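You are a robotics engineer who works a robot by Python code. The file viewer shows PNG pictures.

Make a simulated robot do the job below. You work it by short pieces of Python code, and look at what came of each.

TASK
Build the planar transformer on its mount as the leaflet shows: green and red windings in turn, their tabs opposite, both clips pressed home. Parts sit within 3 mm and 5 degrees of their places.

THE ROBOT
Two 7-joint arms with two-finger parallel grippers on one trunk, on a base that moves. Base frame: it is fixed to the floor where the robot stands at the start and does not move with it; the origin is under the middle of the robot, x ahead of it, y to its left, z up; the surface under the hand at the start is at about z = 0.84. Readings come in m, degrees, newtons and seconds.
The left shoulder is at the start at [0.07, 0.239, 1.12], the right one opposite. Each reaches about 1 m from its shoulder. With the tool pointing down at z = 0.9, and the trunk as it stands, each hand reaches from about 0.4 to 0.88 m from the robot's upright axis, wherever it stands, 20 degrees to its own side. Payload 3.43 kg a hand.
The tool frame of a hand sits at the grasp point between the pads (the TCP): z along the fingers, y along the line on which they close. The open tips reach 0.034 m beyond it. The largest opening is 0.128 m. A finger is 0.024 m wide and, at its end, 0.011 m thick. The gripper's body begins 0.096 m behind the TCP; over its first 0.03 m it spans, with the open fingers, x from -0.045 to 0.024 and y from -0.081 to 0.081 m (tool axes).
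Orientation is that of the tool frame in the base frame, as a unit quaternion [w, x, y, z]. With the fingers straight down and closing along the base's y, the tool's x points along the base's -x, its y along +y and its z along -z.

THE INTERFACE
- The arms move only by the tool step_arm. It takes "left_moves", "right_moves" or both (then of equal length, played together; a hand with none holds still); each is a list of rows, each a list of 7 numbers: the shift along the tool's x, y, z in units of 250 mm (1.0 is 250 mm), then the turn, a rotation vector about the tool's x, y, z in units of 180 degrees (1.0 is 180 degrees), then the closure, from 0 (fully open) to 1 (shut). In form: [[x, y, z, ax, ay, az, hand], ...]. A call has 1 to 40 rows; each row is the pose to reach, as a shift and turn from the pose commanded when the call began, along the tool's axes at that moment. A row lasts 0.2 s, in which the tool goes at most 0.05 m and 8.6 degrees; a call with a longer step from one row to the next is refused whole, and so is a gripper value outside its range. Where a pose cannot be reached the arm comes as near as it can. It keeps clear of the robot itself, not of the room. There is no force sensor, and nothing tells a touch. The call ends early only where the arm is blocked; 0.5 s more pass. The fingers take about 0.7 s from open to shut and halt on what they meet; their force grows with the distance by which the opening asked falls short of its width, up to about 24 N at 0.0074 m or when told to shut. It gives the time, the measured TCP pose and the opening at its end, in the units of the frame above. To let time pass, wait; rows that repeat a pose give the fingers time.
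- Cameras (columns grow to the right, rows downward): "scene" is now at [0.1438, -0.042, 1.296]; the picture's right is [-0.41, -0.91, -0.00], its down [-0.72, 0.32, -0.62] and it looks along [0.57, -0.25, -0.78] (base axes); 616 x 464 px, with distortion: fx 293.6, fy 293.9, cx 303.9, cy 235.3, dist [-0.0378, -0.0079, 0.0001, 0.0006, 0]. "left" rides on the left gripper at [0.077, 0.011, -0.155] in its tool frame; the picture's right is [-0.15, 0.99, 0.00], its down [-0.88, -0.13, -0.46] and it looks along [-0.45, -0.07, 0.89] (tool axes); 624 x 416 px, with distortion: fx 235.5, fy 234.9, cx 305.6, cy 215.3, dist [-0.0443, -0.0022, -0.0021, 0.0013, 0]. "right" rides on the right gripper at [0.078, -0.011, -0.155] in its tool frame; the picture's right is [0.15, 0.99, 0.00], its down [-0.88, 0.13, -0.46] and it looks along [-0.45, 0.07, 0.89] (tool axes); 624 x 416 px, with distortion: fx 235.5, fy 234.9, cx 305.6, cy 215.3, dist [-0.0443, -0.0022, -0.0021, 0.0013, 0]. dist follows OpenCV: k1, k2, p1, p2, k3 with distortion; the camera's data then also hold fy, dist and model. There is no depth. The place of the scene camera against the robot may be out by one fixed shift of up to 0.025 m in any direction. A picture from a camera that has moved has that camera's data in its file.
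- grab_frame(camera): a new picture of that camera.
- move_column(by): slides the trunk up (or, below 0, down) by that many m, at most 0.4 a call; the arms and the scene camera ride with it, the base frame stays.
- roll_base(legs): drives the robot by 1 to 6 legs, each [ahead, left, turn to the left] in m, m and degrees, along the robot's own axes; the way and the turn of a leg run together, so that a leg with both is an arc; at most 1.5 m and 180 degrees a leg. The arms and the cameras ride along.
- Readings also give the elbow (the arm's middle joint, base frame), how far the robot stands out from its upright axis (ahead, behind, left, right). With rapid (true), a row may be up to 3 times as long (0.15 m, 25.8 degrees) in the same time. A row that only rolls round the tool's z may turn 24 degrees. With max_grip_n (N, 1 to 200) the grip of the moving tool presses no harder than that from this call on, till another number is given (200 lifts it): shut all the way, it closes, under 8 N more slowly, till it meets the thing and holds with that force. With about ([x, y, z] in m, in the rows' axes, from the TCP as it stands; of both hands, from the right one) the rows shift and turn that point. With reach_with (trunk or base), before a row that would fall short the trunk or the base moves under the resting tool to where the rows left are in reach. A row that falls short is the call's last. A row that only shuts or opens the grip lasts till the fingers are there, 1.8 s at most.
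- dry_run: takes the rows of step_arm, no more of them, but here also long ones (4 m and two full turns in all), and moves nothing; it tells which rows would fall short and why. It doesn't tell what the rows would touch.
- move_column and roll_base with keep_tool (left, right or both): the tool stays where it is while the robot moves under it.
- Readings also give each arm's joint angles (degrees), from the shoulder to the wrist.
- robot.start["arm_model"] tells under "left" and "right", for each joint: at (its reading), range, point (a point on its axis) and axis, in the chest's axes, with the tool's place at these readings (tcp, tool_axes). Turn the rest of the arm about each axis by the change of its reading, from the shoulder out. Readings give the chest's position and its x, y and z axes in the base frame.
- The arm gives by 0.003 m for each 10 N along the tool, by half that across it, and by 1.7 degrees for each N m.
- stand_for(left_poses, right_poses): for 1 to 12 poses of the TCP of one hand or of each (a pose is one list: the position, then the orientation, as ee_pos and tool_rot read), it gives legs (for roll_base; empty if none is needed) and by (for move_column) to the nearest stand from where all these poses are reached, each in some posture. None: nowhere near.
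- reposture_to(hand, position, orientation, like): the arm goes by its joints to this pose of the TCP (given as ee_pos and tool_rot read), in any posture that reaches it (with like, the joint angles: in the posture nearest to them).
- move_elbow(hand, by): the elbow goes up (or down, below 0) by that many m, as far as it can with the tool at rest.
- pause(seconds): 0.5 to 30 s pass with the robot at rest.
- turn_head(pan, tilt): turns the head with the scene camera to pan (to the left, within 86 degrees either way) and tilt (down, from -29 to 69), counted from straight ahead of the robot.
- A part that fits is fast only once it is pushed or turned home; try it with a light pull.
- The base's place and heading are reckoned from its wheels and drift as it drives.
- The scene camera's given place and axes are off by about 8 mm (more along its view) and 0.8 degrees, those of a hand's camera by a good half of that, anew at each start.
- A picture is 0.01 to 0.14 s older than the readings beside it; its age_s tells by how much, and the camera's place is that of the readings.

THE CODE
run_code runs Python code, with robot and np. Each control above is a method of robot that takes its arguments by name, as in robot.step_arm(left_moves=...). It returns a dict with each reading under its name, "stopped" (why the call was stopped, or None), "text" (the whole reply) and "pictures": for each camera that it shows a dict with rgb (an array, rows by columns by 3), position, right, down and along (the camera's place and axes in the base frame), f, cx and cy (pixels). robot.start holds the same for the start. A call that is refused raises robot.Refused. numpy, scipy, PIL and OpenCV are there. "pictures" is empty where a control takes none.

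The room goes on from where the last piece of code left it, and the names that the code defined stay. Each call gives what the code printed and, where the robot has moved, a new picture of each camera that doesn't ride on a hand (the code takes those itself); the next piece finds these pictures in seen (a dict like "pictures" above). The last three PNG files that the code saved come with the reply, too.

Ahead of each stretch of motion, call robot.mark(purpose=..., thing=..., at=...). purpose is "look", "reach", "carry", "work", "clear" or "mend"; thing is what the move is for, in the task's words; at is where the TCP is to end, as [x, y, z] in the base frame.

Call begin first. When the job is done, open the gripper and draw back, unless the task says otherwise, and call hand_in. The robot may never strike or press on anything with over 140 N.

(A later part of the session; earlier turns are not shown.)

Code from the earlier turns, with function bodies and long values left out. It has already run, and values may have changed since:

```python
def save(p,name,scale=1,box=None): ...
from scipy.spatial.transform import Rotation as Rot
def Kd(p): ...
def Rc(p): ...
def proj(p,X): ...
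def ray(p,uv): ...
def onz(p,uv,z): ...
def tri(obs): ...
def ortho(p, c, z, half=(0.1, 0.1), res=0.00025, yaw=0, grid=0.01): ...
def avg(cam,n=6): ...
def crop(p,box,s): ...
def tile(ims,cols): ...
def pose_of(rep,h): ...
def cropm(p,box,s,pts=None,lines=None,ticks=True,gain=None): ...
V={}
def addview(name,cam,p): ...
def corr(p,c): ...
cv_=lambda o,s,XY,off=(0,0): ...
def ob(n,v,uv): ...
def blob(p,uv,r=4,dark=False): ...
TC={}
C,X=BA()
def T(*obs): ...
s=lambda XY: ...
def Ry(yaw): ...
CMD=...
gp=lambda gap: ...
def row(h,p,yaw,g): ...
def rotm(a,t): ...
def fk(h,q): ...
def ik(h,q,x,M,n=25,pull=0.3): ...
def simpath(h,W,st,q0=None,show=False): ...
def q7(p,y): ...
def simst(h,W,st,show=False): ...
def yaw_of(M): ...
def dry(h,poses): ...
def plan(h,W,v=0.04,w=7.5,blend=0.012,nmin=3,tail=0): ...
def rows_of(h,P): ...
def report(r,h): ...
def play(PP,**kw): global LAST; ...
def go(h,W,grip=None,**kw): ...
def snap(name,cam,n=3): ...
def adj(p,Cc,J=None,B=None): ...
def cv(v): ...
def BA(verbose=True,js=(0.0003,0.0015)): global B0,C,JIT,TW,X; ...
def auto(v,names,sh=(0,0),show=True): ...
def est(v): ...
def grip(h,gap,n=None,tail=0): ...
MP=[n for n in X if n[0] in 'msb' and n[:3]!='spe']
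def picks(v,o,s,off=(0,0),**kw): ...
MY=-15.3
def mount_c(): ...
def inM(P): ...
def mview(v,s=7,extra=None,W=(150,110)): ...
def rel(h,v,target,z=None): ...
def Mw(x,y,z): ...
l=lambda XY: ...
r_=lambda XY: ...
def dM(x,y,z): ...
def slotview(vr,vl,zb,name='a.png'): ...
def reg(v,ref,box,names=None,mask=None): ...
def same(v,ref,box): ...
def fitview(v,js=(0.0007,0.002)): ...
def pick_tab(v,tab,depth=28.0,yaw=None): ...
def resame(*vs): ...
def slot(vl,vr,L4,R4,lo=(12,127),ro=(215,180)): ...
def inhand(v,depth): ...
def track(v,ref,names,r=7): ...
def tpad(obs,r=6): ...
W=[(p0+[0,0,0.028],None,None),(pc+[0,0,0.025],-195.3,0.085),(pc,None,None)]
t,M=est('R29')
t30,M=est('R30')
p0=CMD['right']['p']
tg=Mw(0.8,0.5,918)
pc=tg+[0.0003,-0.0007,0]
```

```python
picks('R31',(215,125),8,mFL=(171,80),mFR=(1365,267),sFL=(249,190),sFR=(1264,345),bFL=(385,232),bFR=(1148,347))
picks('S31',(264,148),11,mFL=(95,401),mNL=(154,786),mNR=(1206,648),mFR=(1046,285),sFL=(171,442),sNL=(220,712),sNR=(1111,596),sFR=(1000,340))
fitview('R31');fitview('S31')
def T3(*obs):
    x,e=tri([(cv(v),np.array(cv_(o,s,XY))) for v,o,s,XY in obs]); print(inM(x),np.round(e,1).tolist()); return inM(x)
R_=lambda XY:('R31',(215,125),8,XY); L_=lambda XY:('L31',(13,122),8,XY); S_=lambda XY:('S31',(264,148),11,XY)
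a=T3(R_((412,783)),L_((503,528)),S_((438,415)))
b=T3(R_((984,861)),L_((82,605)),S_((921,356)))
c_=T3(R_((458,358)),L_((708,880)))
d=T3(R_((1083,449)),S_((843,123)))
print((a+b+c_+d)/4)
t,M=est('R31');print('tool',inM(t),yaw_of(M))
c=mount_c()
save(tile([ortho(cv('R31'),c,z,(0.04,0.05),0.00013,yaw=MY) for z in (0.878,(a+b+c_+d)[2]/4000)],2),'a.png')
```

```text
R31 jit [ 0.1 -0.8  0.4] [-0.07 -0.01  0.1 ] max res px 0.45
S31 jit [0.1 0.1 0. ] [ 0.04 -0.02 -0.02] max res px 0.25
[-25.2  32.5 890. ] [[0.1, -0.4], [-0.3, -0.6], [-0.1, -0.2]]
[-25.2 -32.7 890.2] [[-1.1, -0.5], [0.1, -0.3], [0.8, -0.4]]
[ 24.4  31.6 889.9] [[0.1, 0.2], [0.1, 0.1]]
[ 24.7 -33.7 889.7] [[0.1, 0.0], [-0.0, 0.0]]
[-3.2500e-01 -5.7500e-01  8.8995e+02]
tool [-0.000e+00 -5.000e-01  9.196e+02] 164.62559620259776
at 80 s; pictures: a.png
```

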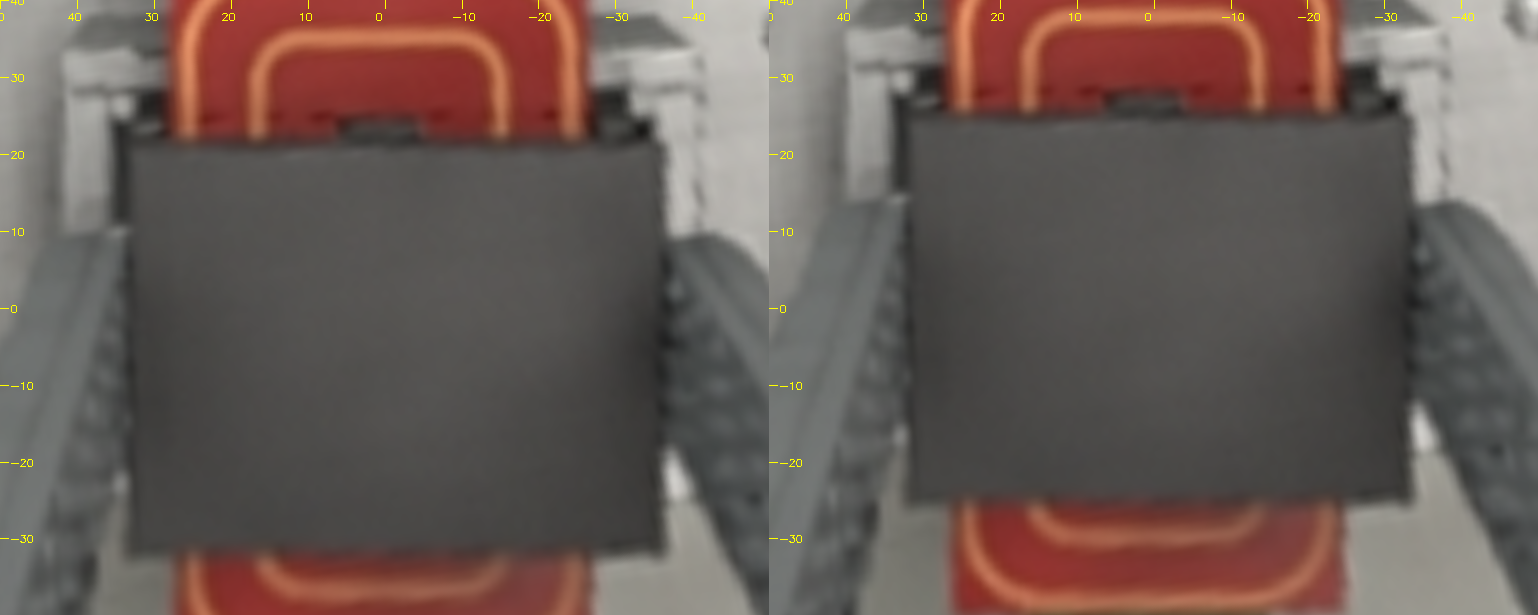

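```python
p0=CMD['right']['p']+dM(0.3,0.9,0)
robot.mark(purpose='carry',thing='core plate',at=(p0+[0,0,-0.0068]).tolist())
go('right',[(p0+[0,0,-0.002],CMD['right']['yaw']+0.15,None),(p0+[0,0,-0.0068],None,None)],v=0.003,blend=0.0005,tail=1)
snap('R32','right');snap('L32','left');snap('S32','scene');resame('L32')
track('R32','R31',['mFL','mFR','sFL','sFR','bFL','bFR'],9);fitview('R32');t,M=est('R32');print('tool',inM(t),yaw_of(M))
save(mview('L32',8,W=(170,140)),'b.png'); save(cropm(V['R32'],(215,125,395,260),8,pts=proj(cv('R32'),[X[n] for n in MP])),'c.png')
save(tile([ortho(cv(v),c,0.883,(0.04,0.05),0.00013,yaw=MY) for v in('R32','L32')],2),'a.png')
```

```text
right t 81.4 stopped None pos [ 0.3578 -0.2886  0.9149] err mm [-2.6  0.1  3.7] yaw err -0.14 tilt [ 0. -0.] gap 0.0656 q [-38.3, 139.9, 50.2, 125.6, -58.9, 69.0, 81.1]
L32 shift [-0.09  0.45] 0.99
mFL [-0.5  1.2] 0.96; mFR [1.8 1.9] 0.99; sFL [0.1 1.8] 0.89; sFR [1.9 1.7] 0.95; bFL [0.3 1.9] 0.95; bFR [2.  2.1] 0.96; R32 jit [ 1.3 -0.3  0.3] [-0.03 -0.1   0.07] max res px 0.68
tool [4.00e-01 6.00e-01 9.15e+02] 164.72362201688392
L32 origin [ 12 122] scale 8
at 81 s; pictures: scene, b.png, c.png, a.png
```

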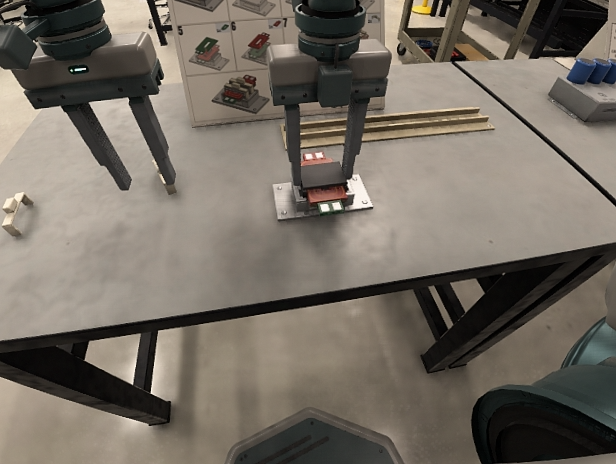

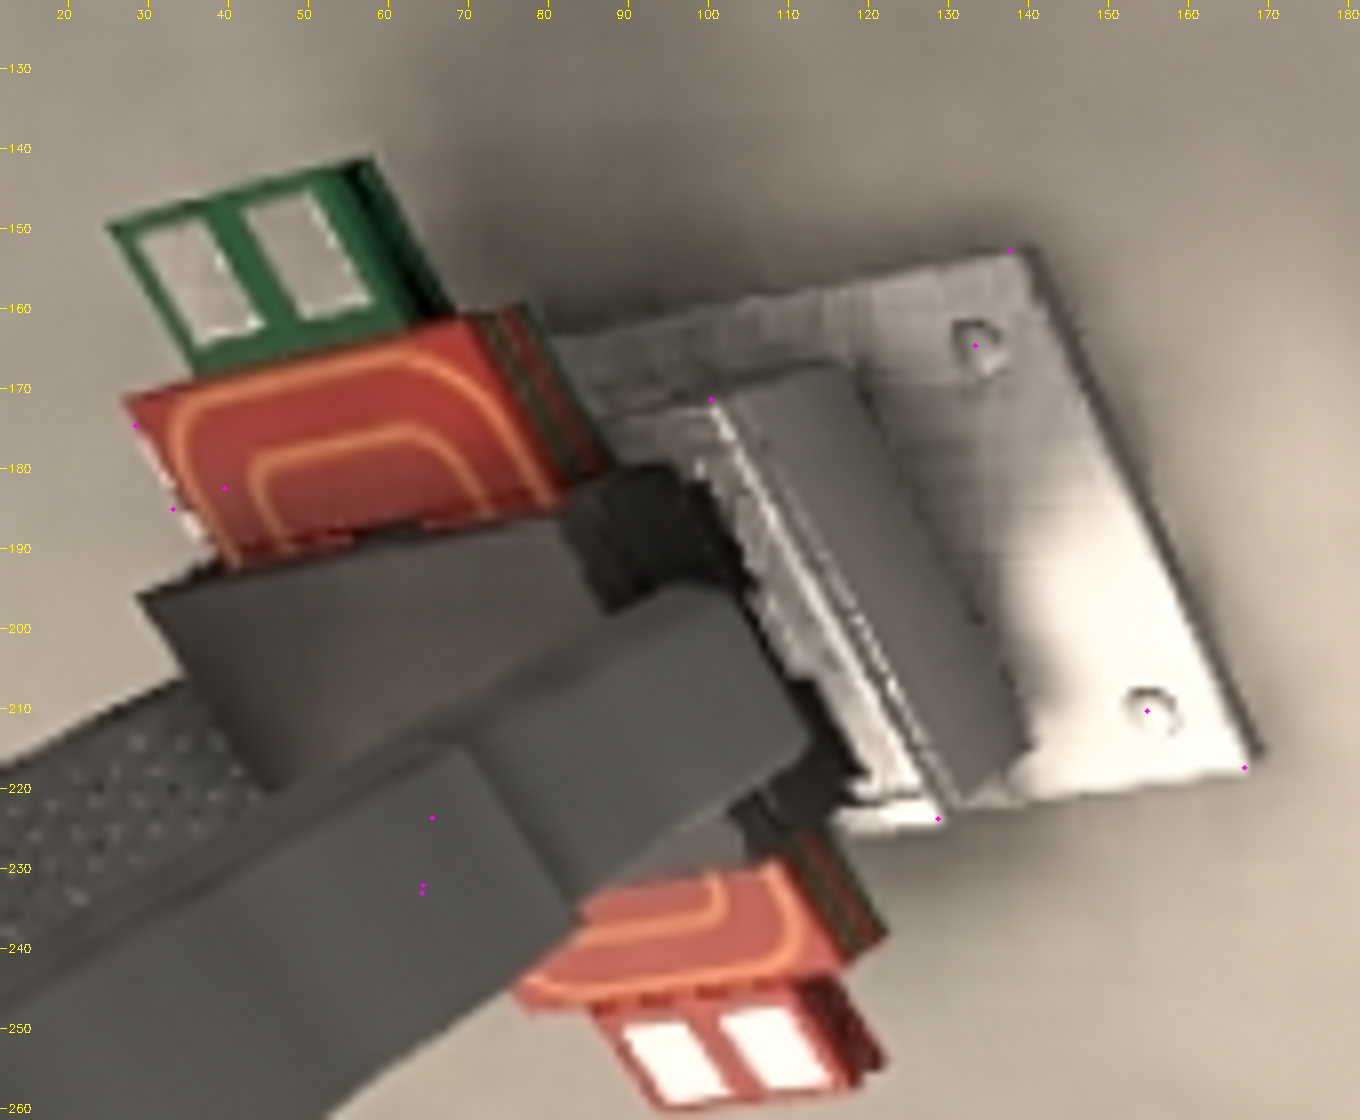

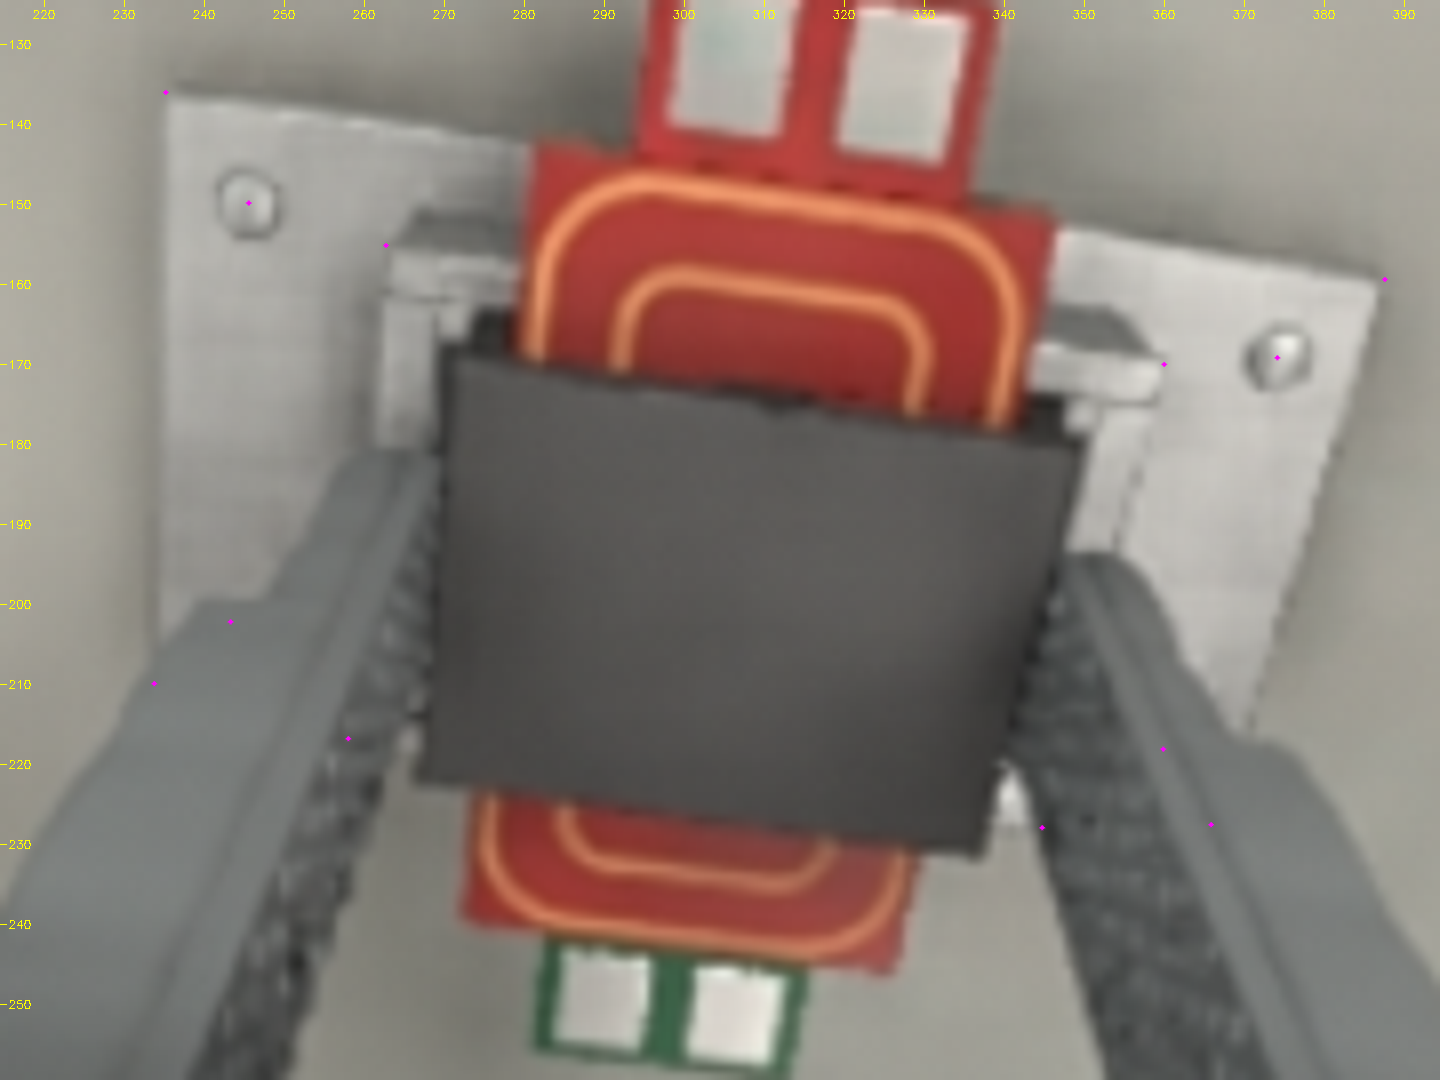

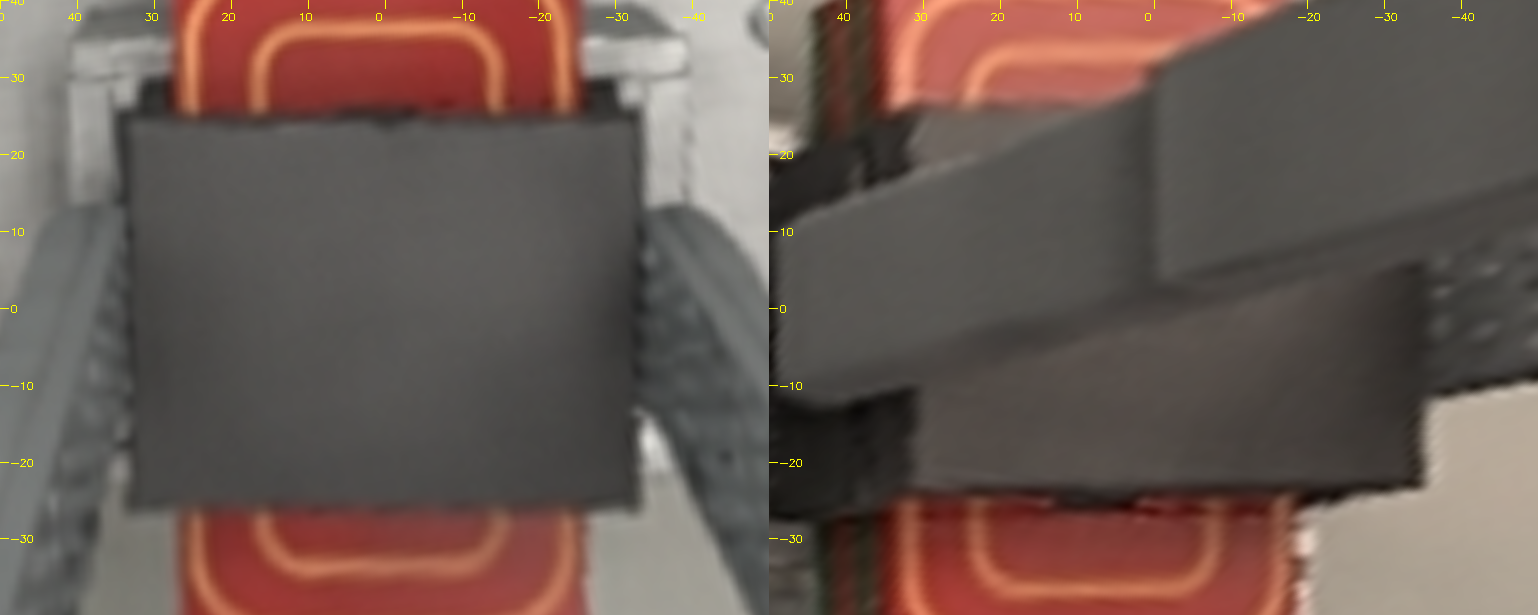

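```python
p0=CMD['right']['p']; y=CMD['right']['yaw']
park=Mw(20,-235,940)
robot.mark(purpose='clear',thing='core plate',at=park.tolist())
p1=p0+[0,0,0.0028]
play({'right':np.array([np.r_[p1,y,1],np.r_[p1,y,1],np.r_[p1,y,gp(0.082)],np.r_[p1,y,gp(0.082)]])})
snap('R33','right');snap('L33','left');resame('L33')
track('R33','R32',['mFL','mFR','sFR','bFL','bFR'],9);fitview('R33');t,M=est('R33');print('tool',inM(t),yaw_of(M))
save(tile([ortho(cv(v),c,0.883,(0.04,0.05),0.00013,yaw=MY) for v in('R33','L33')],2),'a.png')
save(mview('L33',8,W=(170,140)),'b.png')
```

```text
right t 82.7 stopped None pos [ 0.359  -0.2881  0.9157] err mm [-1.4  0.6  1.7] yaw err -0.14 tilt [-0.11  0.02] gap 0.0827 q [-38.2, 139.9, 50.1, 125.6, -58.7, 69.1, 81.0]
L33 shift [0.09 0.17] 0.99
mFL [1.  0.5] 0.98; mFR [0.1 0.3] 0.99; sFR [-0.1  0.4] 0.97; bFL [0.1 0.5] 0.97; bFR [-0.3  0.3] 0.92; R33 jit [ 0.9 -0.8  0.4] [-0.05 -0.08  0.1 ] max res px 0.52
tool [1.00e+00 9.00e-01 9.16e+02] 164.66439153725398
L33 origin [ 12 122] scale 8
at 83 s; pictures: scene, a.png, b.png
```

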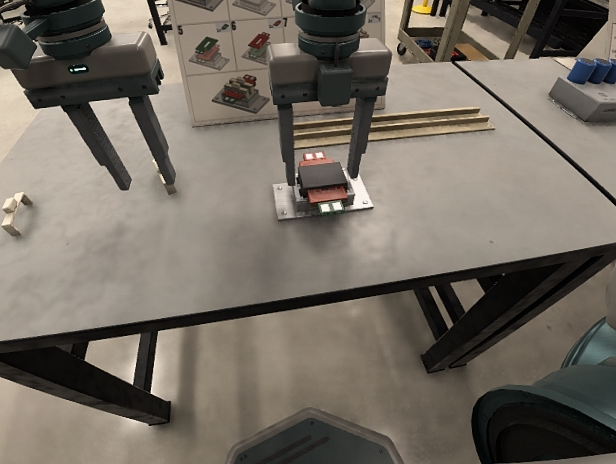

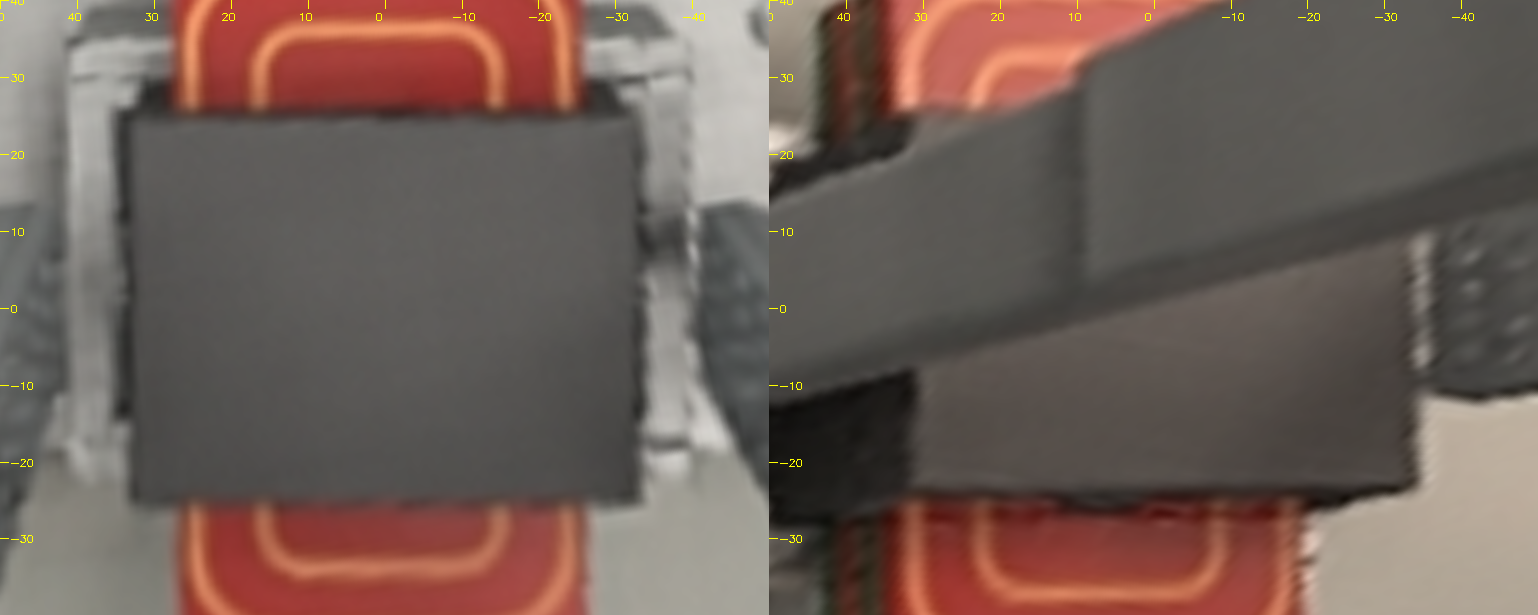

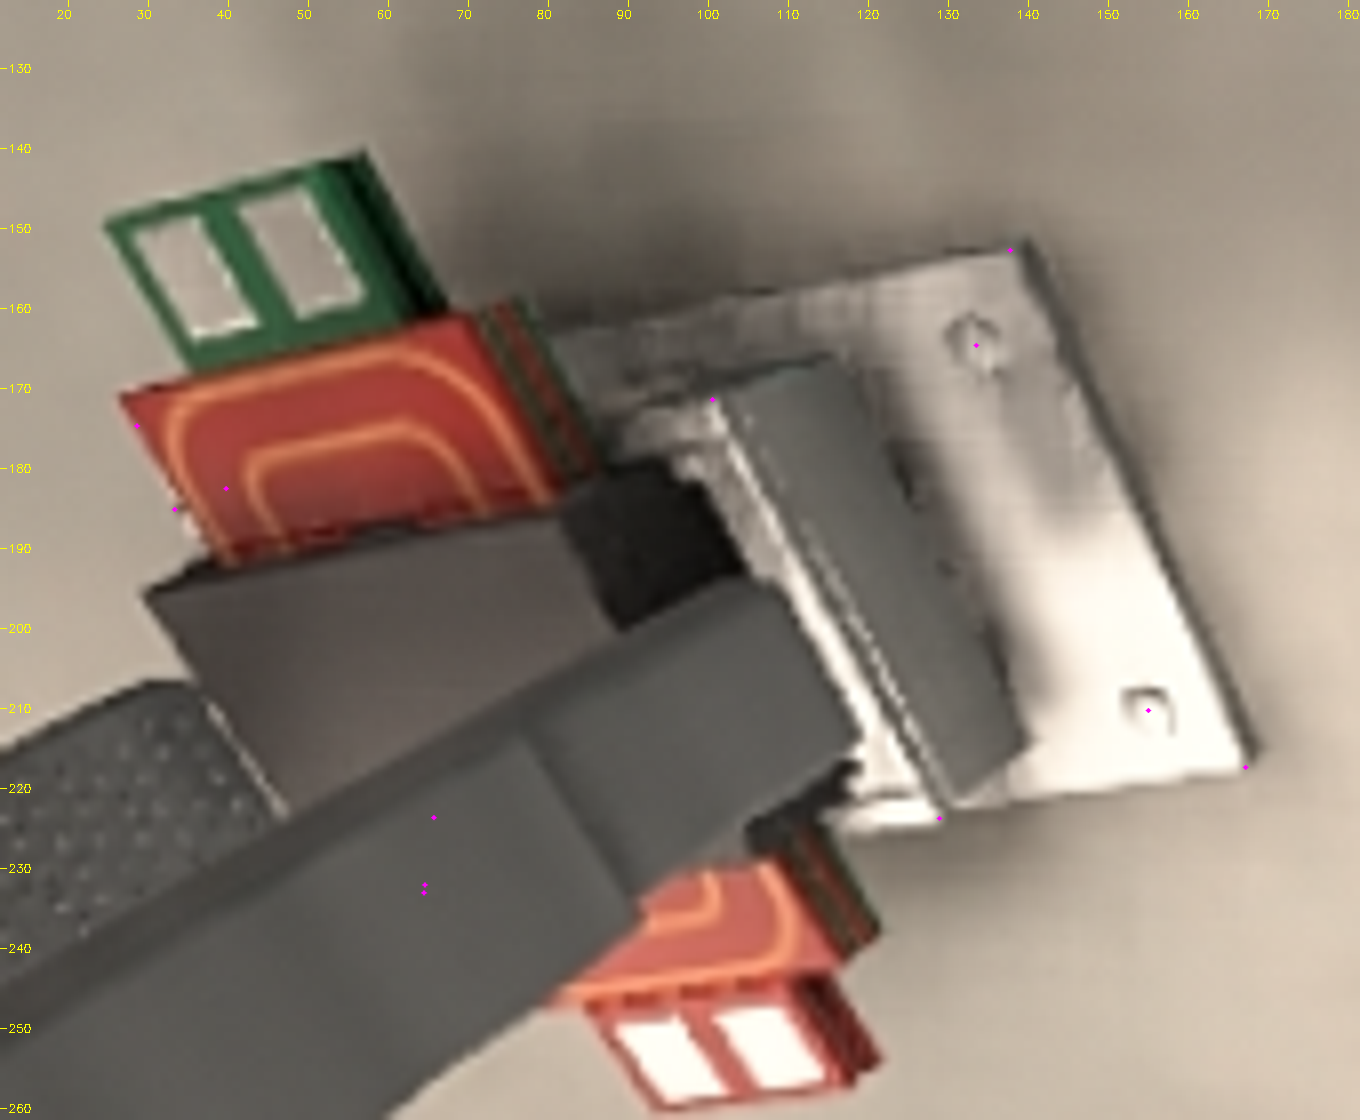

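```python
p0=CMD['right']['p']; park=Mw(-5,-222,930)
q=corr(TC['right'],C['right']); Mt=Ry(-195.3); print(proj(q,(np.array([Mw(x,y,z) for x,y,z in[(39,75,842),(-39,75,842),(39,-75,842),(-39,-75,842),(14,0,905),(-14,35,890)]])-park)@Mt))
robot.mark(purpose='clear',thing='core plate',at=park.tolist())
go('right',[(p0+[0,0,0.028],None,None),(park+[0,0,0.008],-195.3,0.07),(park,None,None)],v=0.038,blend=0.008)
snap('R34','right');snap('L34','left');snap('S34','scene');resame('L34')
save(V['R34'],'r.png',2)
save(tile([cropm(V['R23'],(530,160,600,245),8),cropm(V['R15'],(5,78,90,175),7),cropm(V['L34'],(290,195,350,270),9),cropm(V['L5'],(512,185,572,262),9),cropm(V['L34'],(495,128,555,215),8),cropm(V['L2'],(502,165,567,250),8)],3),'a.png')
```

```text
[[ 27.63791692 100.3328997 ]
 [ 47.55981193 172.59466551]
 [166.56590407 117.65666375]
 [173.34560592 190.50875336]
 [ 41.77280098 145.28051078]
 [ 32.06902648 167.74700056]]
right t 84.9 stopped None pos [ 0.2938 -0.5026  0.9295] err mm [-1.4 -0.7 -0.5] yaw err 0.01 tilt [0.14 0.21] gap 0.0701 q [-19.2, 105.3, 39.9, 126.9, -66.5, 96.3, 61.2]
L34 shift [0.09 0.19] 0.992
at 85 s; pictures: scene, r.png, a.png
```

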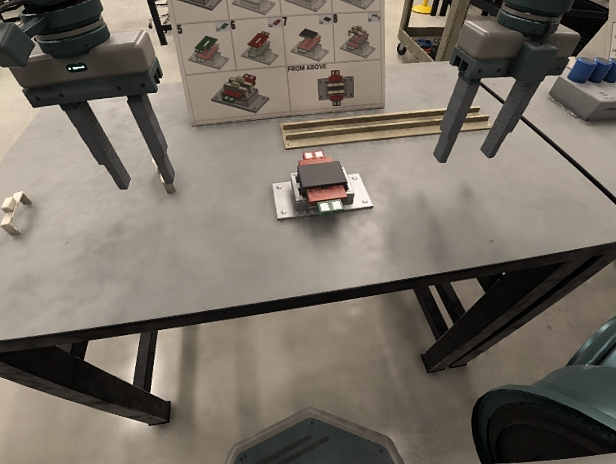

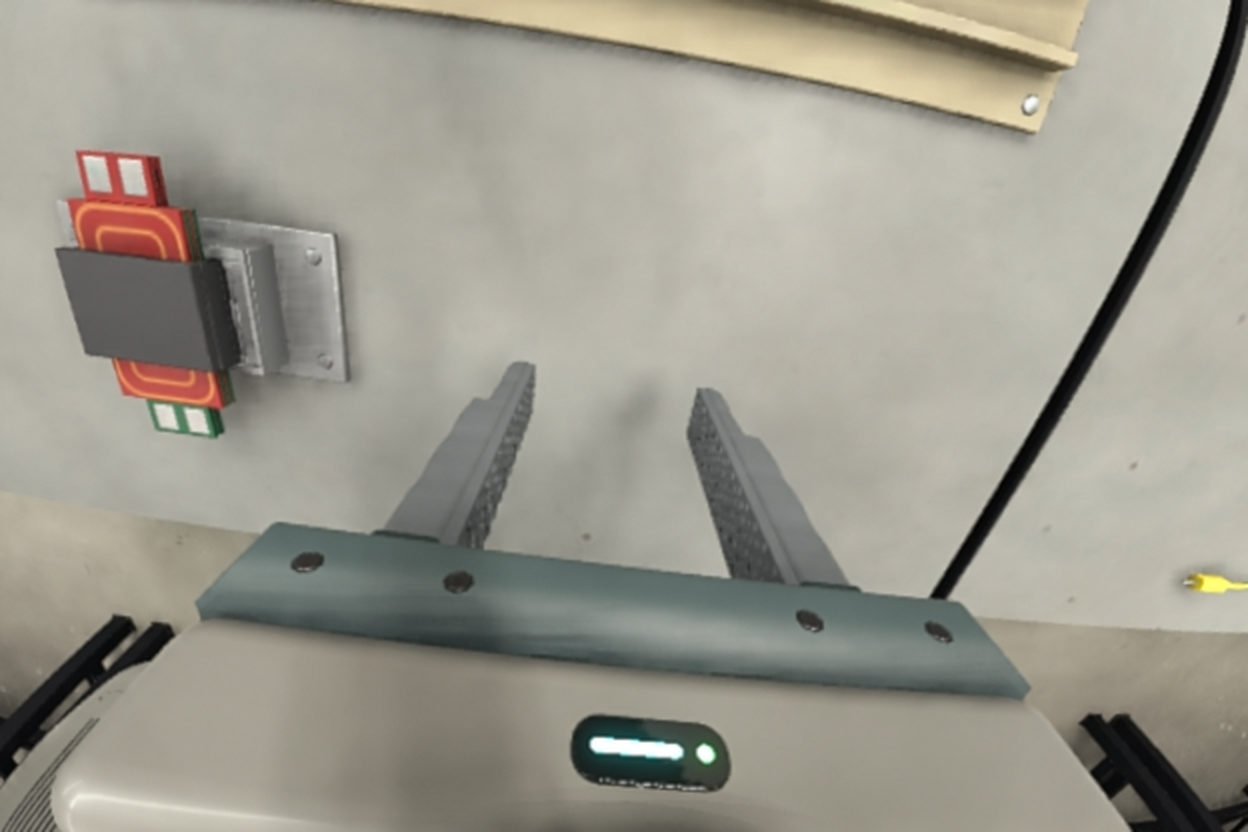

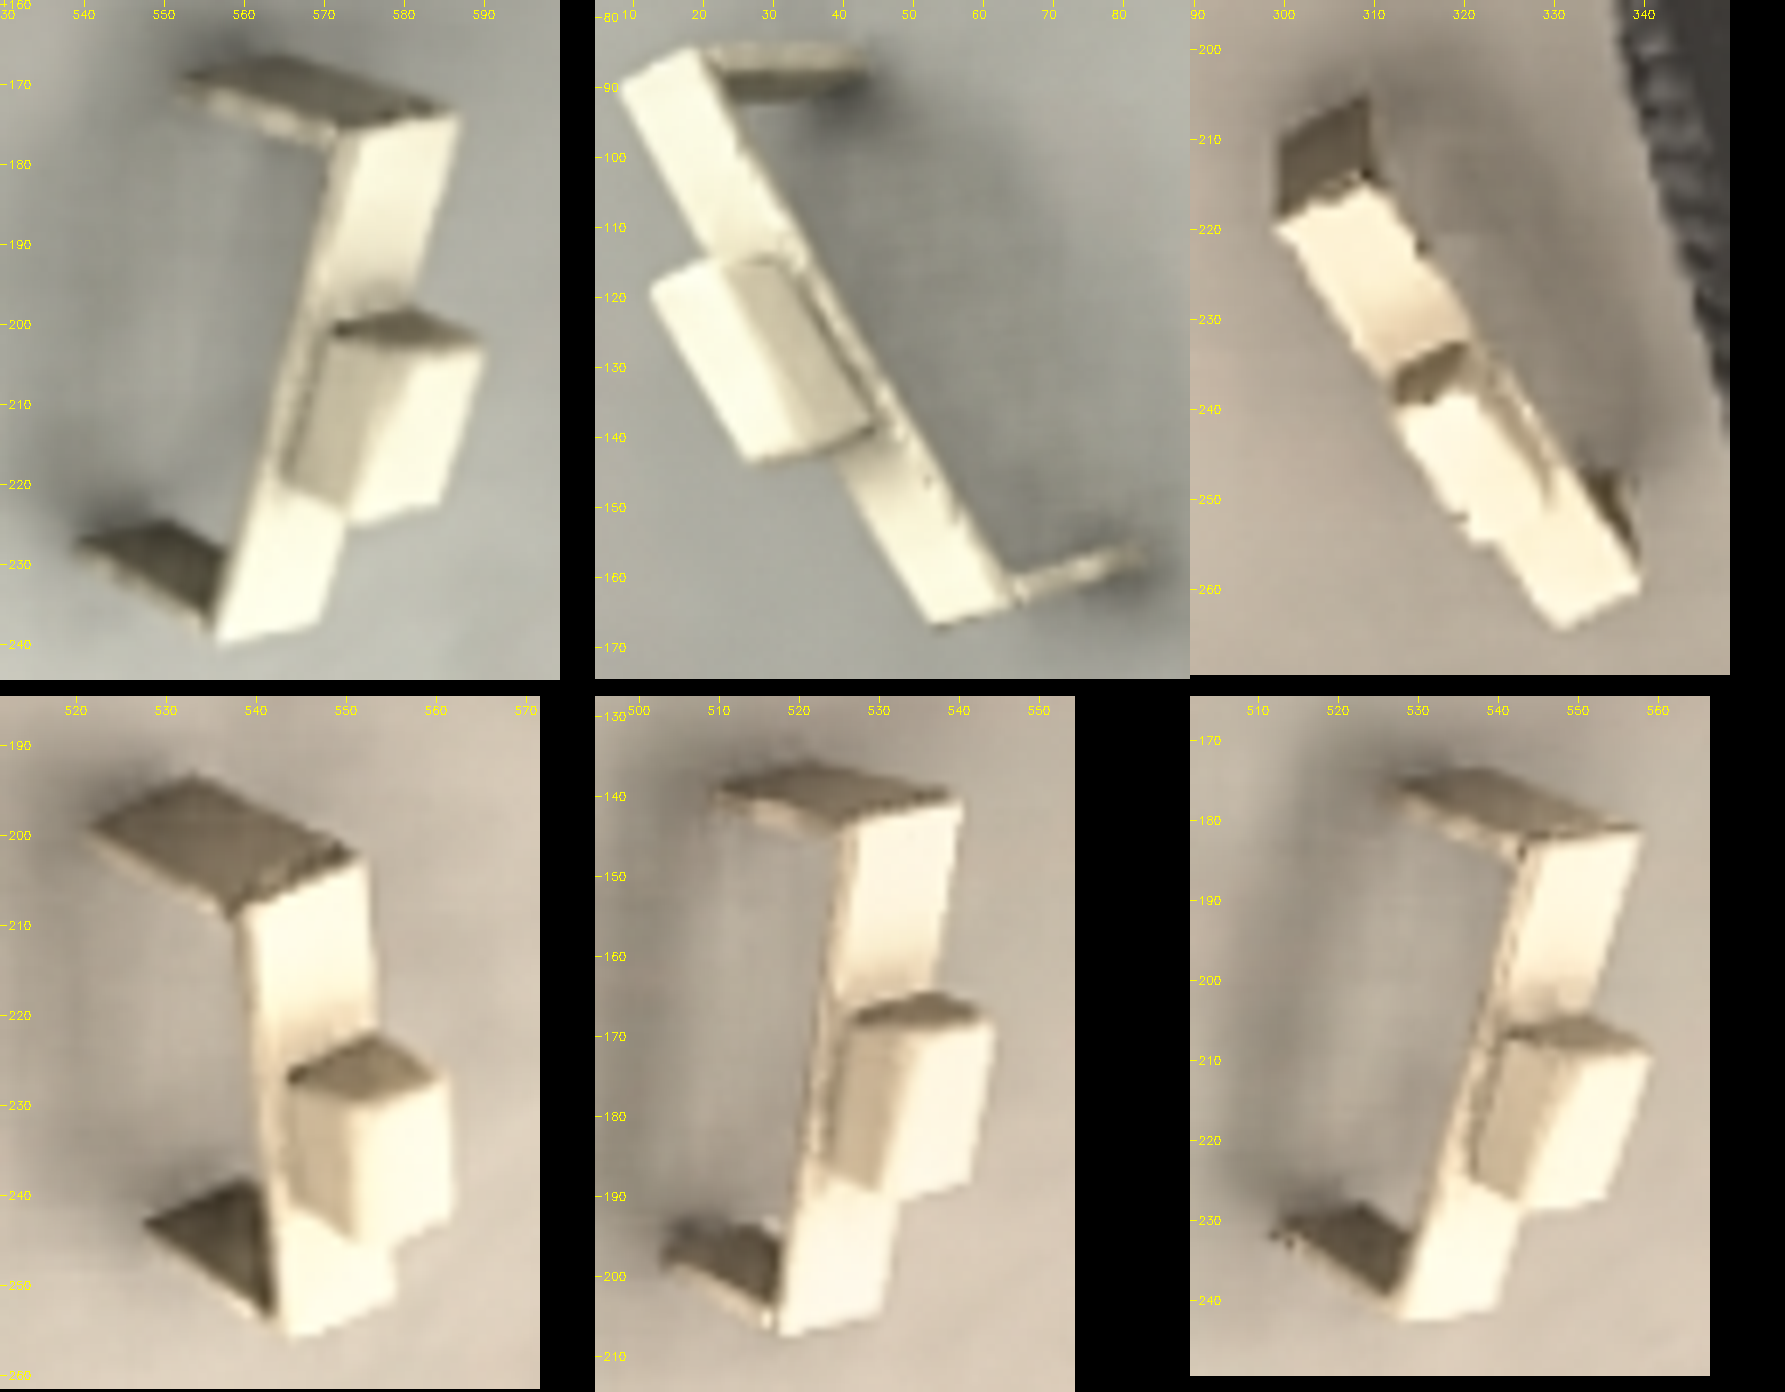

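```python
c1={'R23':((530,160),8,(0,0),dict(NR=(360,130),NL=(460,115),FR=(218,645),FL=(318,622),hNR=(420,352),hNL=(485,346),hFR=(352,525),hFL=(438,504),fNR=(178,76),fNL=(278,55))),
'R15':((5,78),7,(595,0),dict(FL=(620,85),FR=(690,47),NL=(932,628),NR=(1008,602),hFL=(650,293),hFR=(715,260),hNL=(752,463),hNR=(812,447))),
'L34':((290,195),9,(1190,0),dict(NR=(1275,228),NL=(1376,184),FR=(1562,630),FL=(1641,586),hNR=(1397,412),hNL=(1466,388),hFR=(1480,546),fNR=(1279,143),fNL=(1369,92))),
'L5':((512,185),9,(0,696),dict(NR=(245,905),NL=(366,858),FR=(292,1338),FL=(397,1298),hNR=(362,1105),hNL=(447,1078),hFR=(362,1252),hFL=(452,1218),fNR=(87,826),fNL=(198,774)))}
K1={}
for n in c1['R23'][3]:
    x,e=tri([(cv(v),np.array(cv_(o,s,d[n],off))) for v,(o,s,off,d) in c1.items() if n in d]); K1[n]=x; print(n,np.round(x,4),np.round(np.abs(e).max(),1))
def cframe(K):
    c=np.mean([K[n] for n in('NR','NL','FR','FL')],0); d=K['FR']+K['FL']-K['NR']-K['NL']; a=np.degrees(np.arctan2(d[1],d[0])); Q=Rot.from_euler('z',a,degrees=True).as_matrix()
    print('centre',c,'angle',a)
    for n in K: print(n,np.round((K[n]-c)@Q*1000,1))
    return c,a
C1,A1=cframe(K1)
K2={n:onz(cv('L34'),cv_((495,128),8,XY,(595,696)),C1[2])[0] for n,XY in dict(NR=(862,822),NL=(963,802),FR=(785,1336),FL=(880,1313)).items()}
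C2,A2=cframe(K2)
save(mview('R34',8,W=(170,160)),'b.png')
```

```text
NR [ 0.4736 -0.0784  0.862 ] 0.6
NL [ 0.4726 -0.065   0.8624] 0.7
FR [ 0.5464 -0.0689  0.8615] 0.6
FL [ 0.544  -0.0564  0.8624] 0.6
hNR [ 0.4977 -0.073   0.8731] 0.6
hNL [ 0.4976 -0.0639  0.8737] 0.7
hFR [ 0.5212 -0.0715  0.8727] 0.9
hFL [ 0.5191 -0.062   0.8745] 0.3
fNR [ 0.4739 -0.0786  0.8381] 0.5
fNL [ 0.4723 -0.0648  0.838 ] 0.7
centre [ 0.50917373 -0.06717987  0.86204754] angle 7.145815269762592
NR [-36.7  -6.7  -0.1]
NL [-36.    6.7   0.3]
FR [36.7 -6.4 -0.5]
FL [35.9  6.4  0.3]
hNR [-12.1  -4.4  11. ]
hNL [-11.1   4.7  11.6]
hFR [11.4 -5.8 10.7]
hFL [10.4  3.9 12.4]
fNR [-36.4  -6.9 -23.9]
fNL [-36.3   7.  -24.1]
centre [0.52394983 0.16332918 0.86204754] angle -8.034850935563378
NR [-36.7  -6.5   0. ]
NL [-36.    6.5   0. ]
FR [36.3 -6.8  0. ]
FL [36.4  6.8  0. ]
R34 origin [15 65] scale 8
at 85 s; pictures: b.png
```

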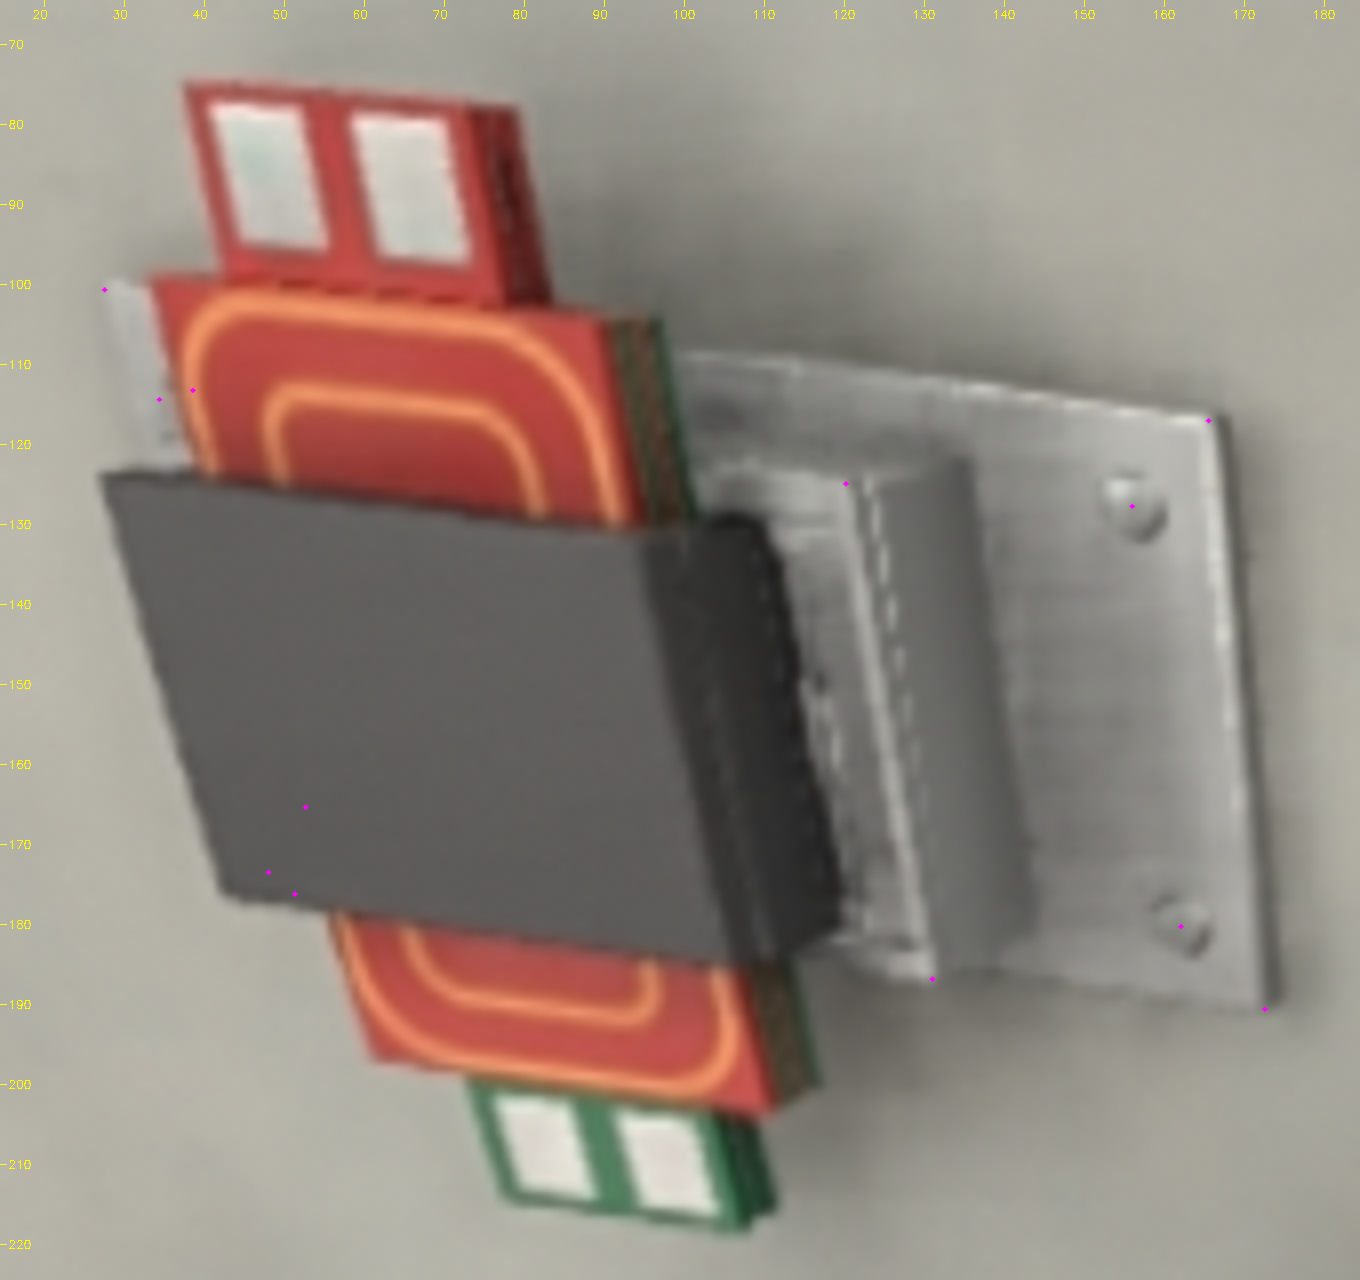

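```python
picks('R34',(15,65),8,mFR=(1214,413),mNR=(1266,1006),mFL=(103,277),sFR=(1135,507),sNR=(1183,926),bFR=(849,473),bNR=(936,981))
auto('R34',['speck2']); fitview('R34')
h=[((C1[0],C1[1],0.92),A1+90),((C1[0],C1[1],0.90),A1+90),((C1[0],C1[1],0.95),A1+90),(Mw(-14,0,950),164.7),(Mw(-14,0,915),164.7),(Mw(-14,0,950),164.7),((C2[0],C2[1],0.93),A2+90),((C2[0],C2[1],0.9),A2+90),(Mw(14,0,950),164.7),(Mw(14,0,915),164.7)]
dr=dry('left',h)
tg=np.array([C1[0],C1[1],0.918]); pc=tg+[-0.0003,-0.0008,0]
P=plan('left',[(pc+[0,0,0.017],A1+80,0.046),(pc,A1+90,None)],w=8.2,blend=0.008)
if 'every row' in dr['text']:
    robot.mark(purpose='reach',thing='clip',at=tg.tolist())
    play({'left':P})
    snap('L35','left');snap('S35','scene'); t,M=est('L35'); print(t,yaw_of(M))
    save(V['L35'],'l.png',2)
    save(tile([ortho(cv('L35'),t,z,(0.03,0.05),0.00012,yaw=yaw_of(M)) for z in (0.862,0.8735)],1),'a.png')
save(mview('L34',8,W=(170,140)),'b.png')
```

```text
R34 speck2 [ 0.1 -0.1]; 
R34 jit [-0.1  0.8 -0.3] [0.01 0.02 0.13] max res px 0.76
every row is in reach
left t 88.6 stopped None pos [ 0.5098 -0.0656  0.9182] err mm [0.9 2.4 0.2] yaw err 0.07 tilt [ 0. -0.] gap 0.047 q [114.5, 14.0, -102.6, 86.8, -65.9, 85.4, -13.6]
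[ 0.50933202 -0.06687854  0.91818528] 97.08648181876875
L34 origin [ 12 122] scale 8
at 89 s; pictures: scene, l.png, a.png, b.png
```

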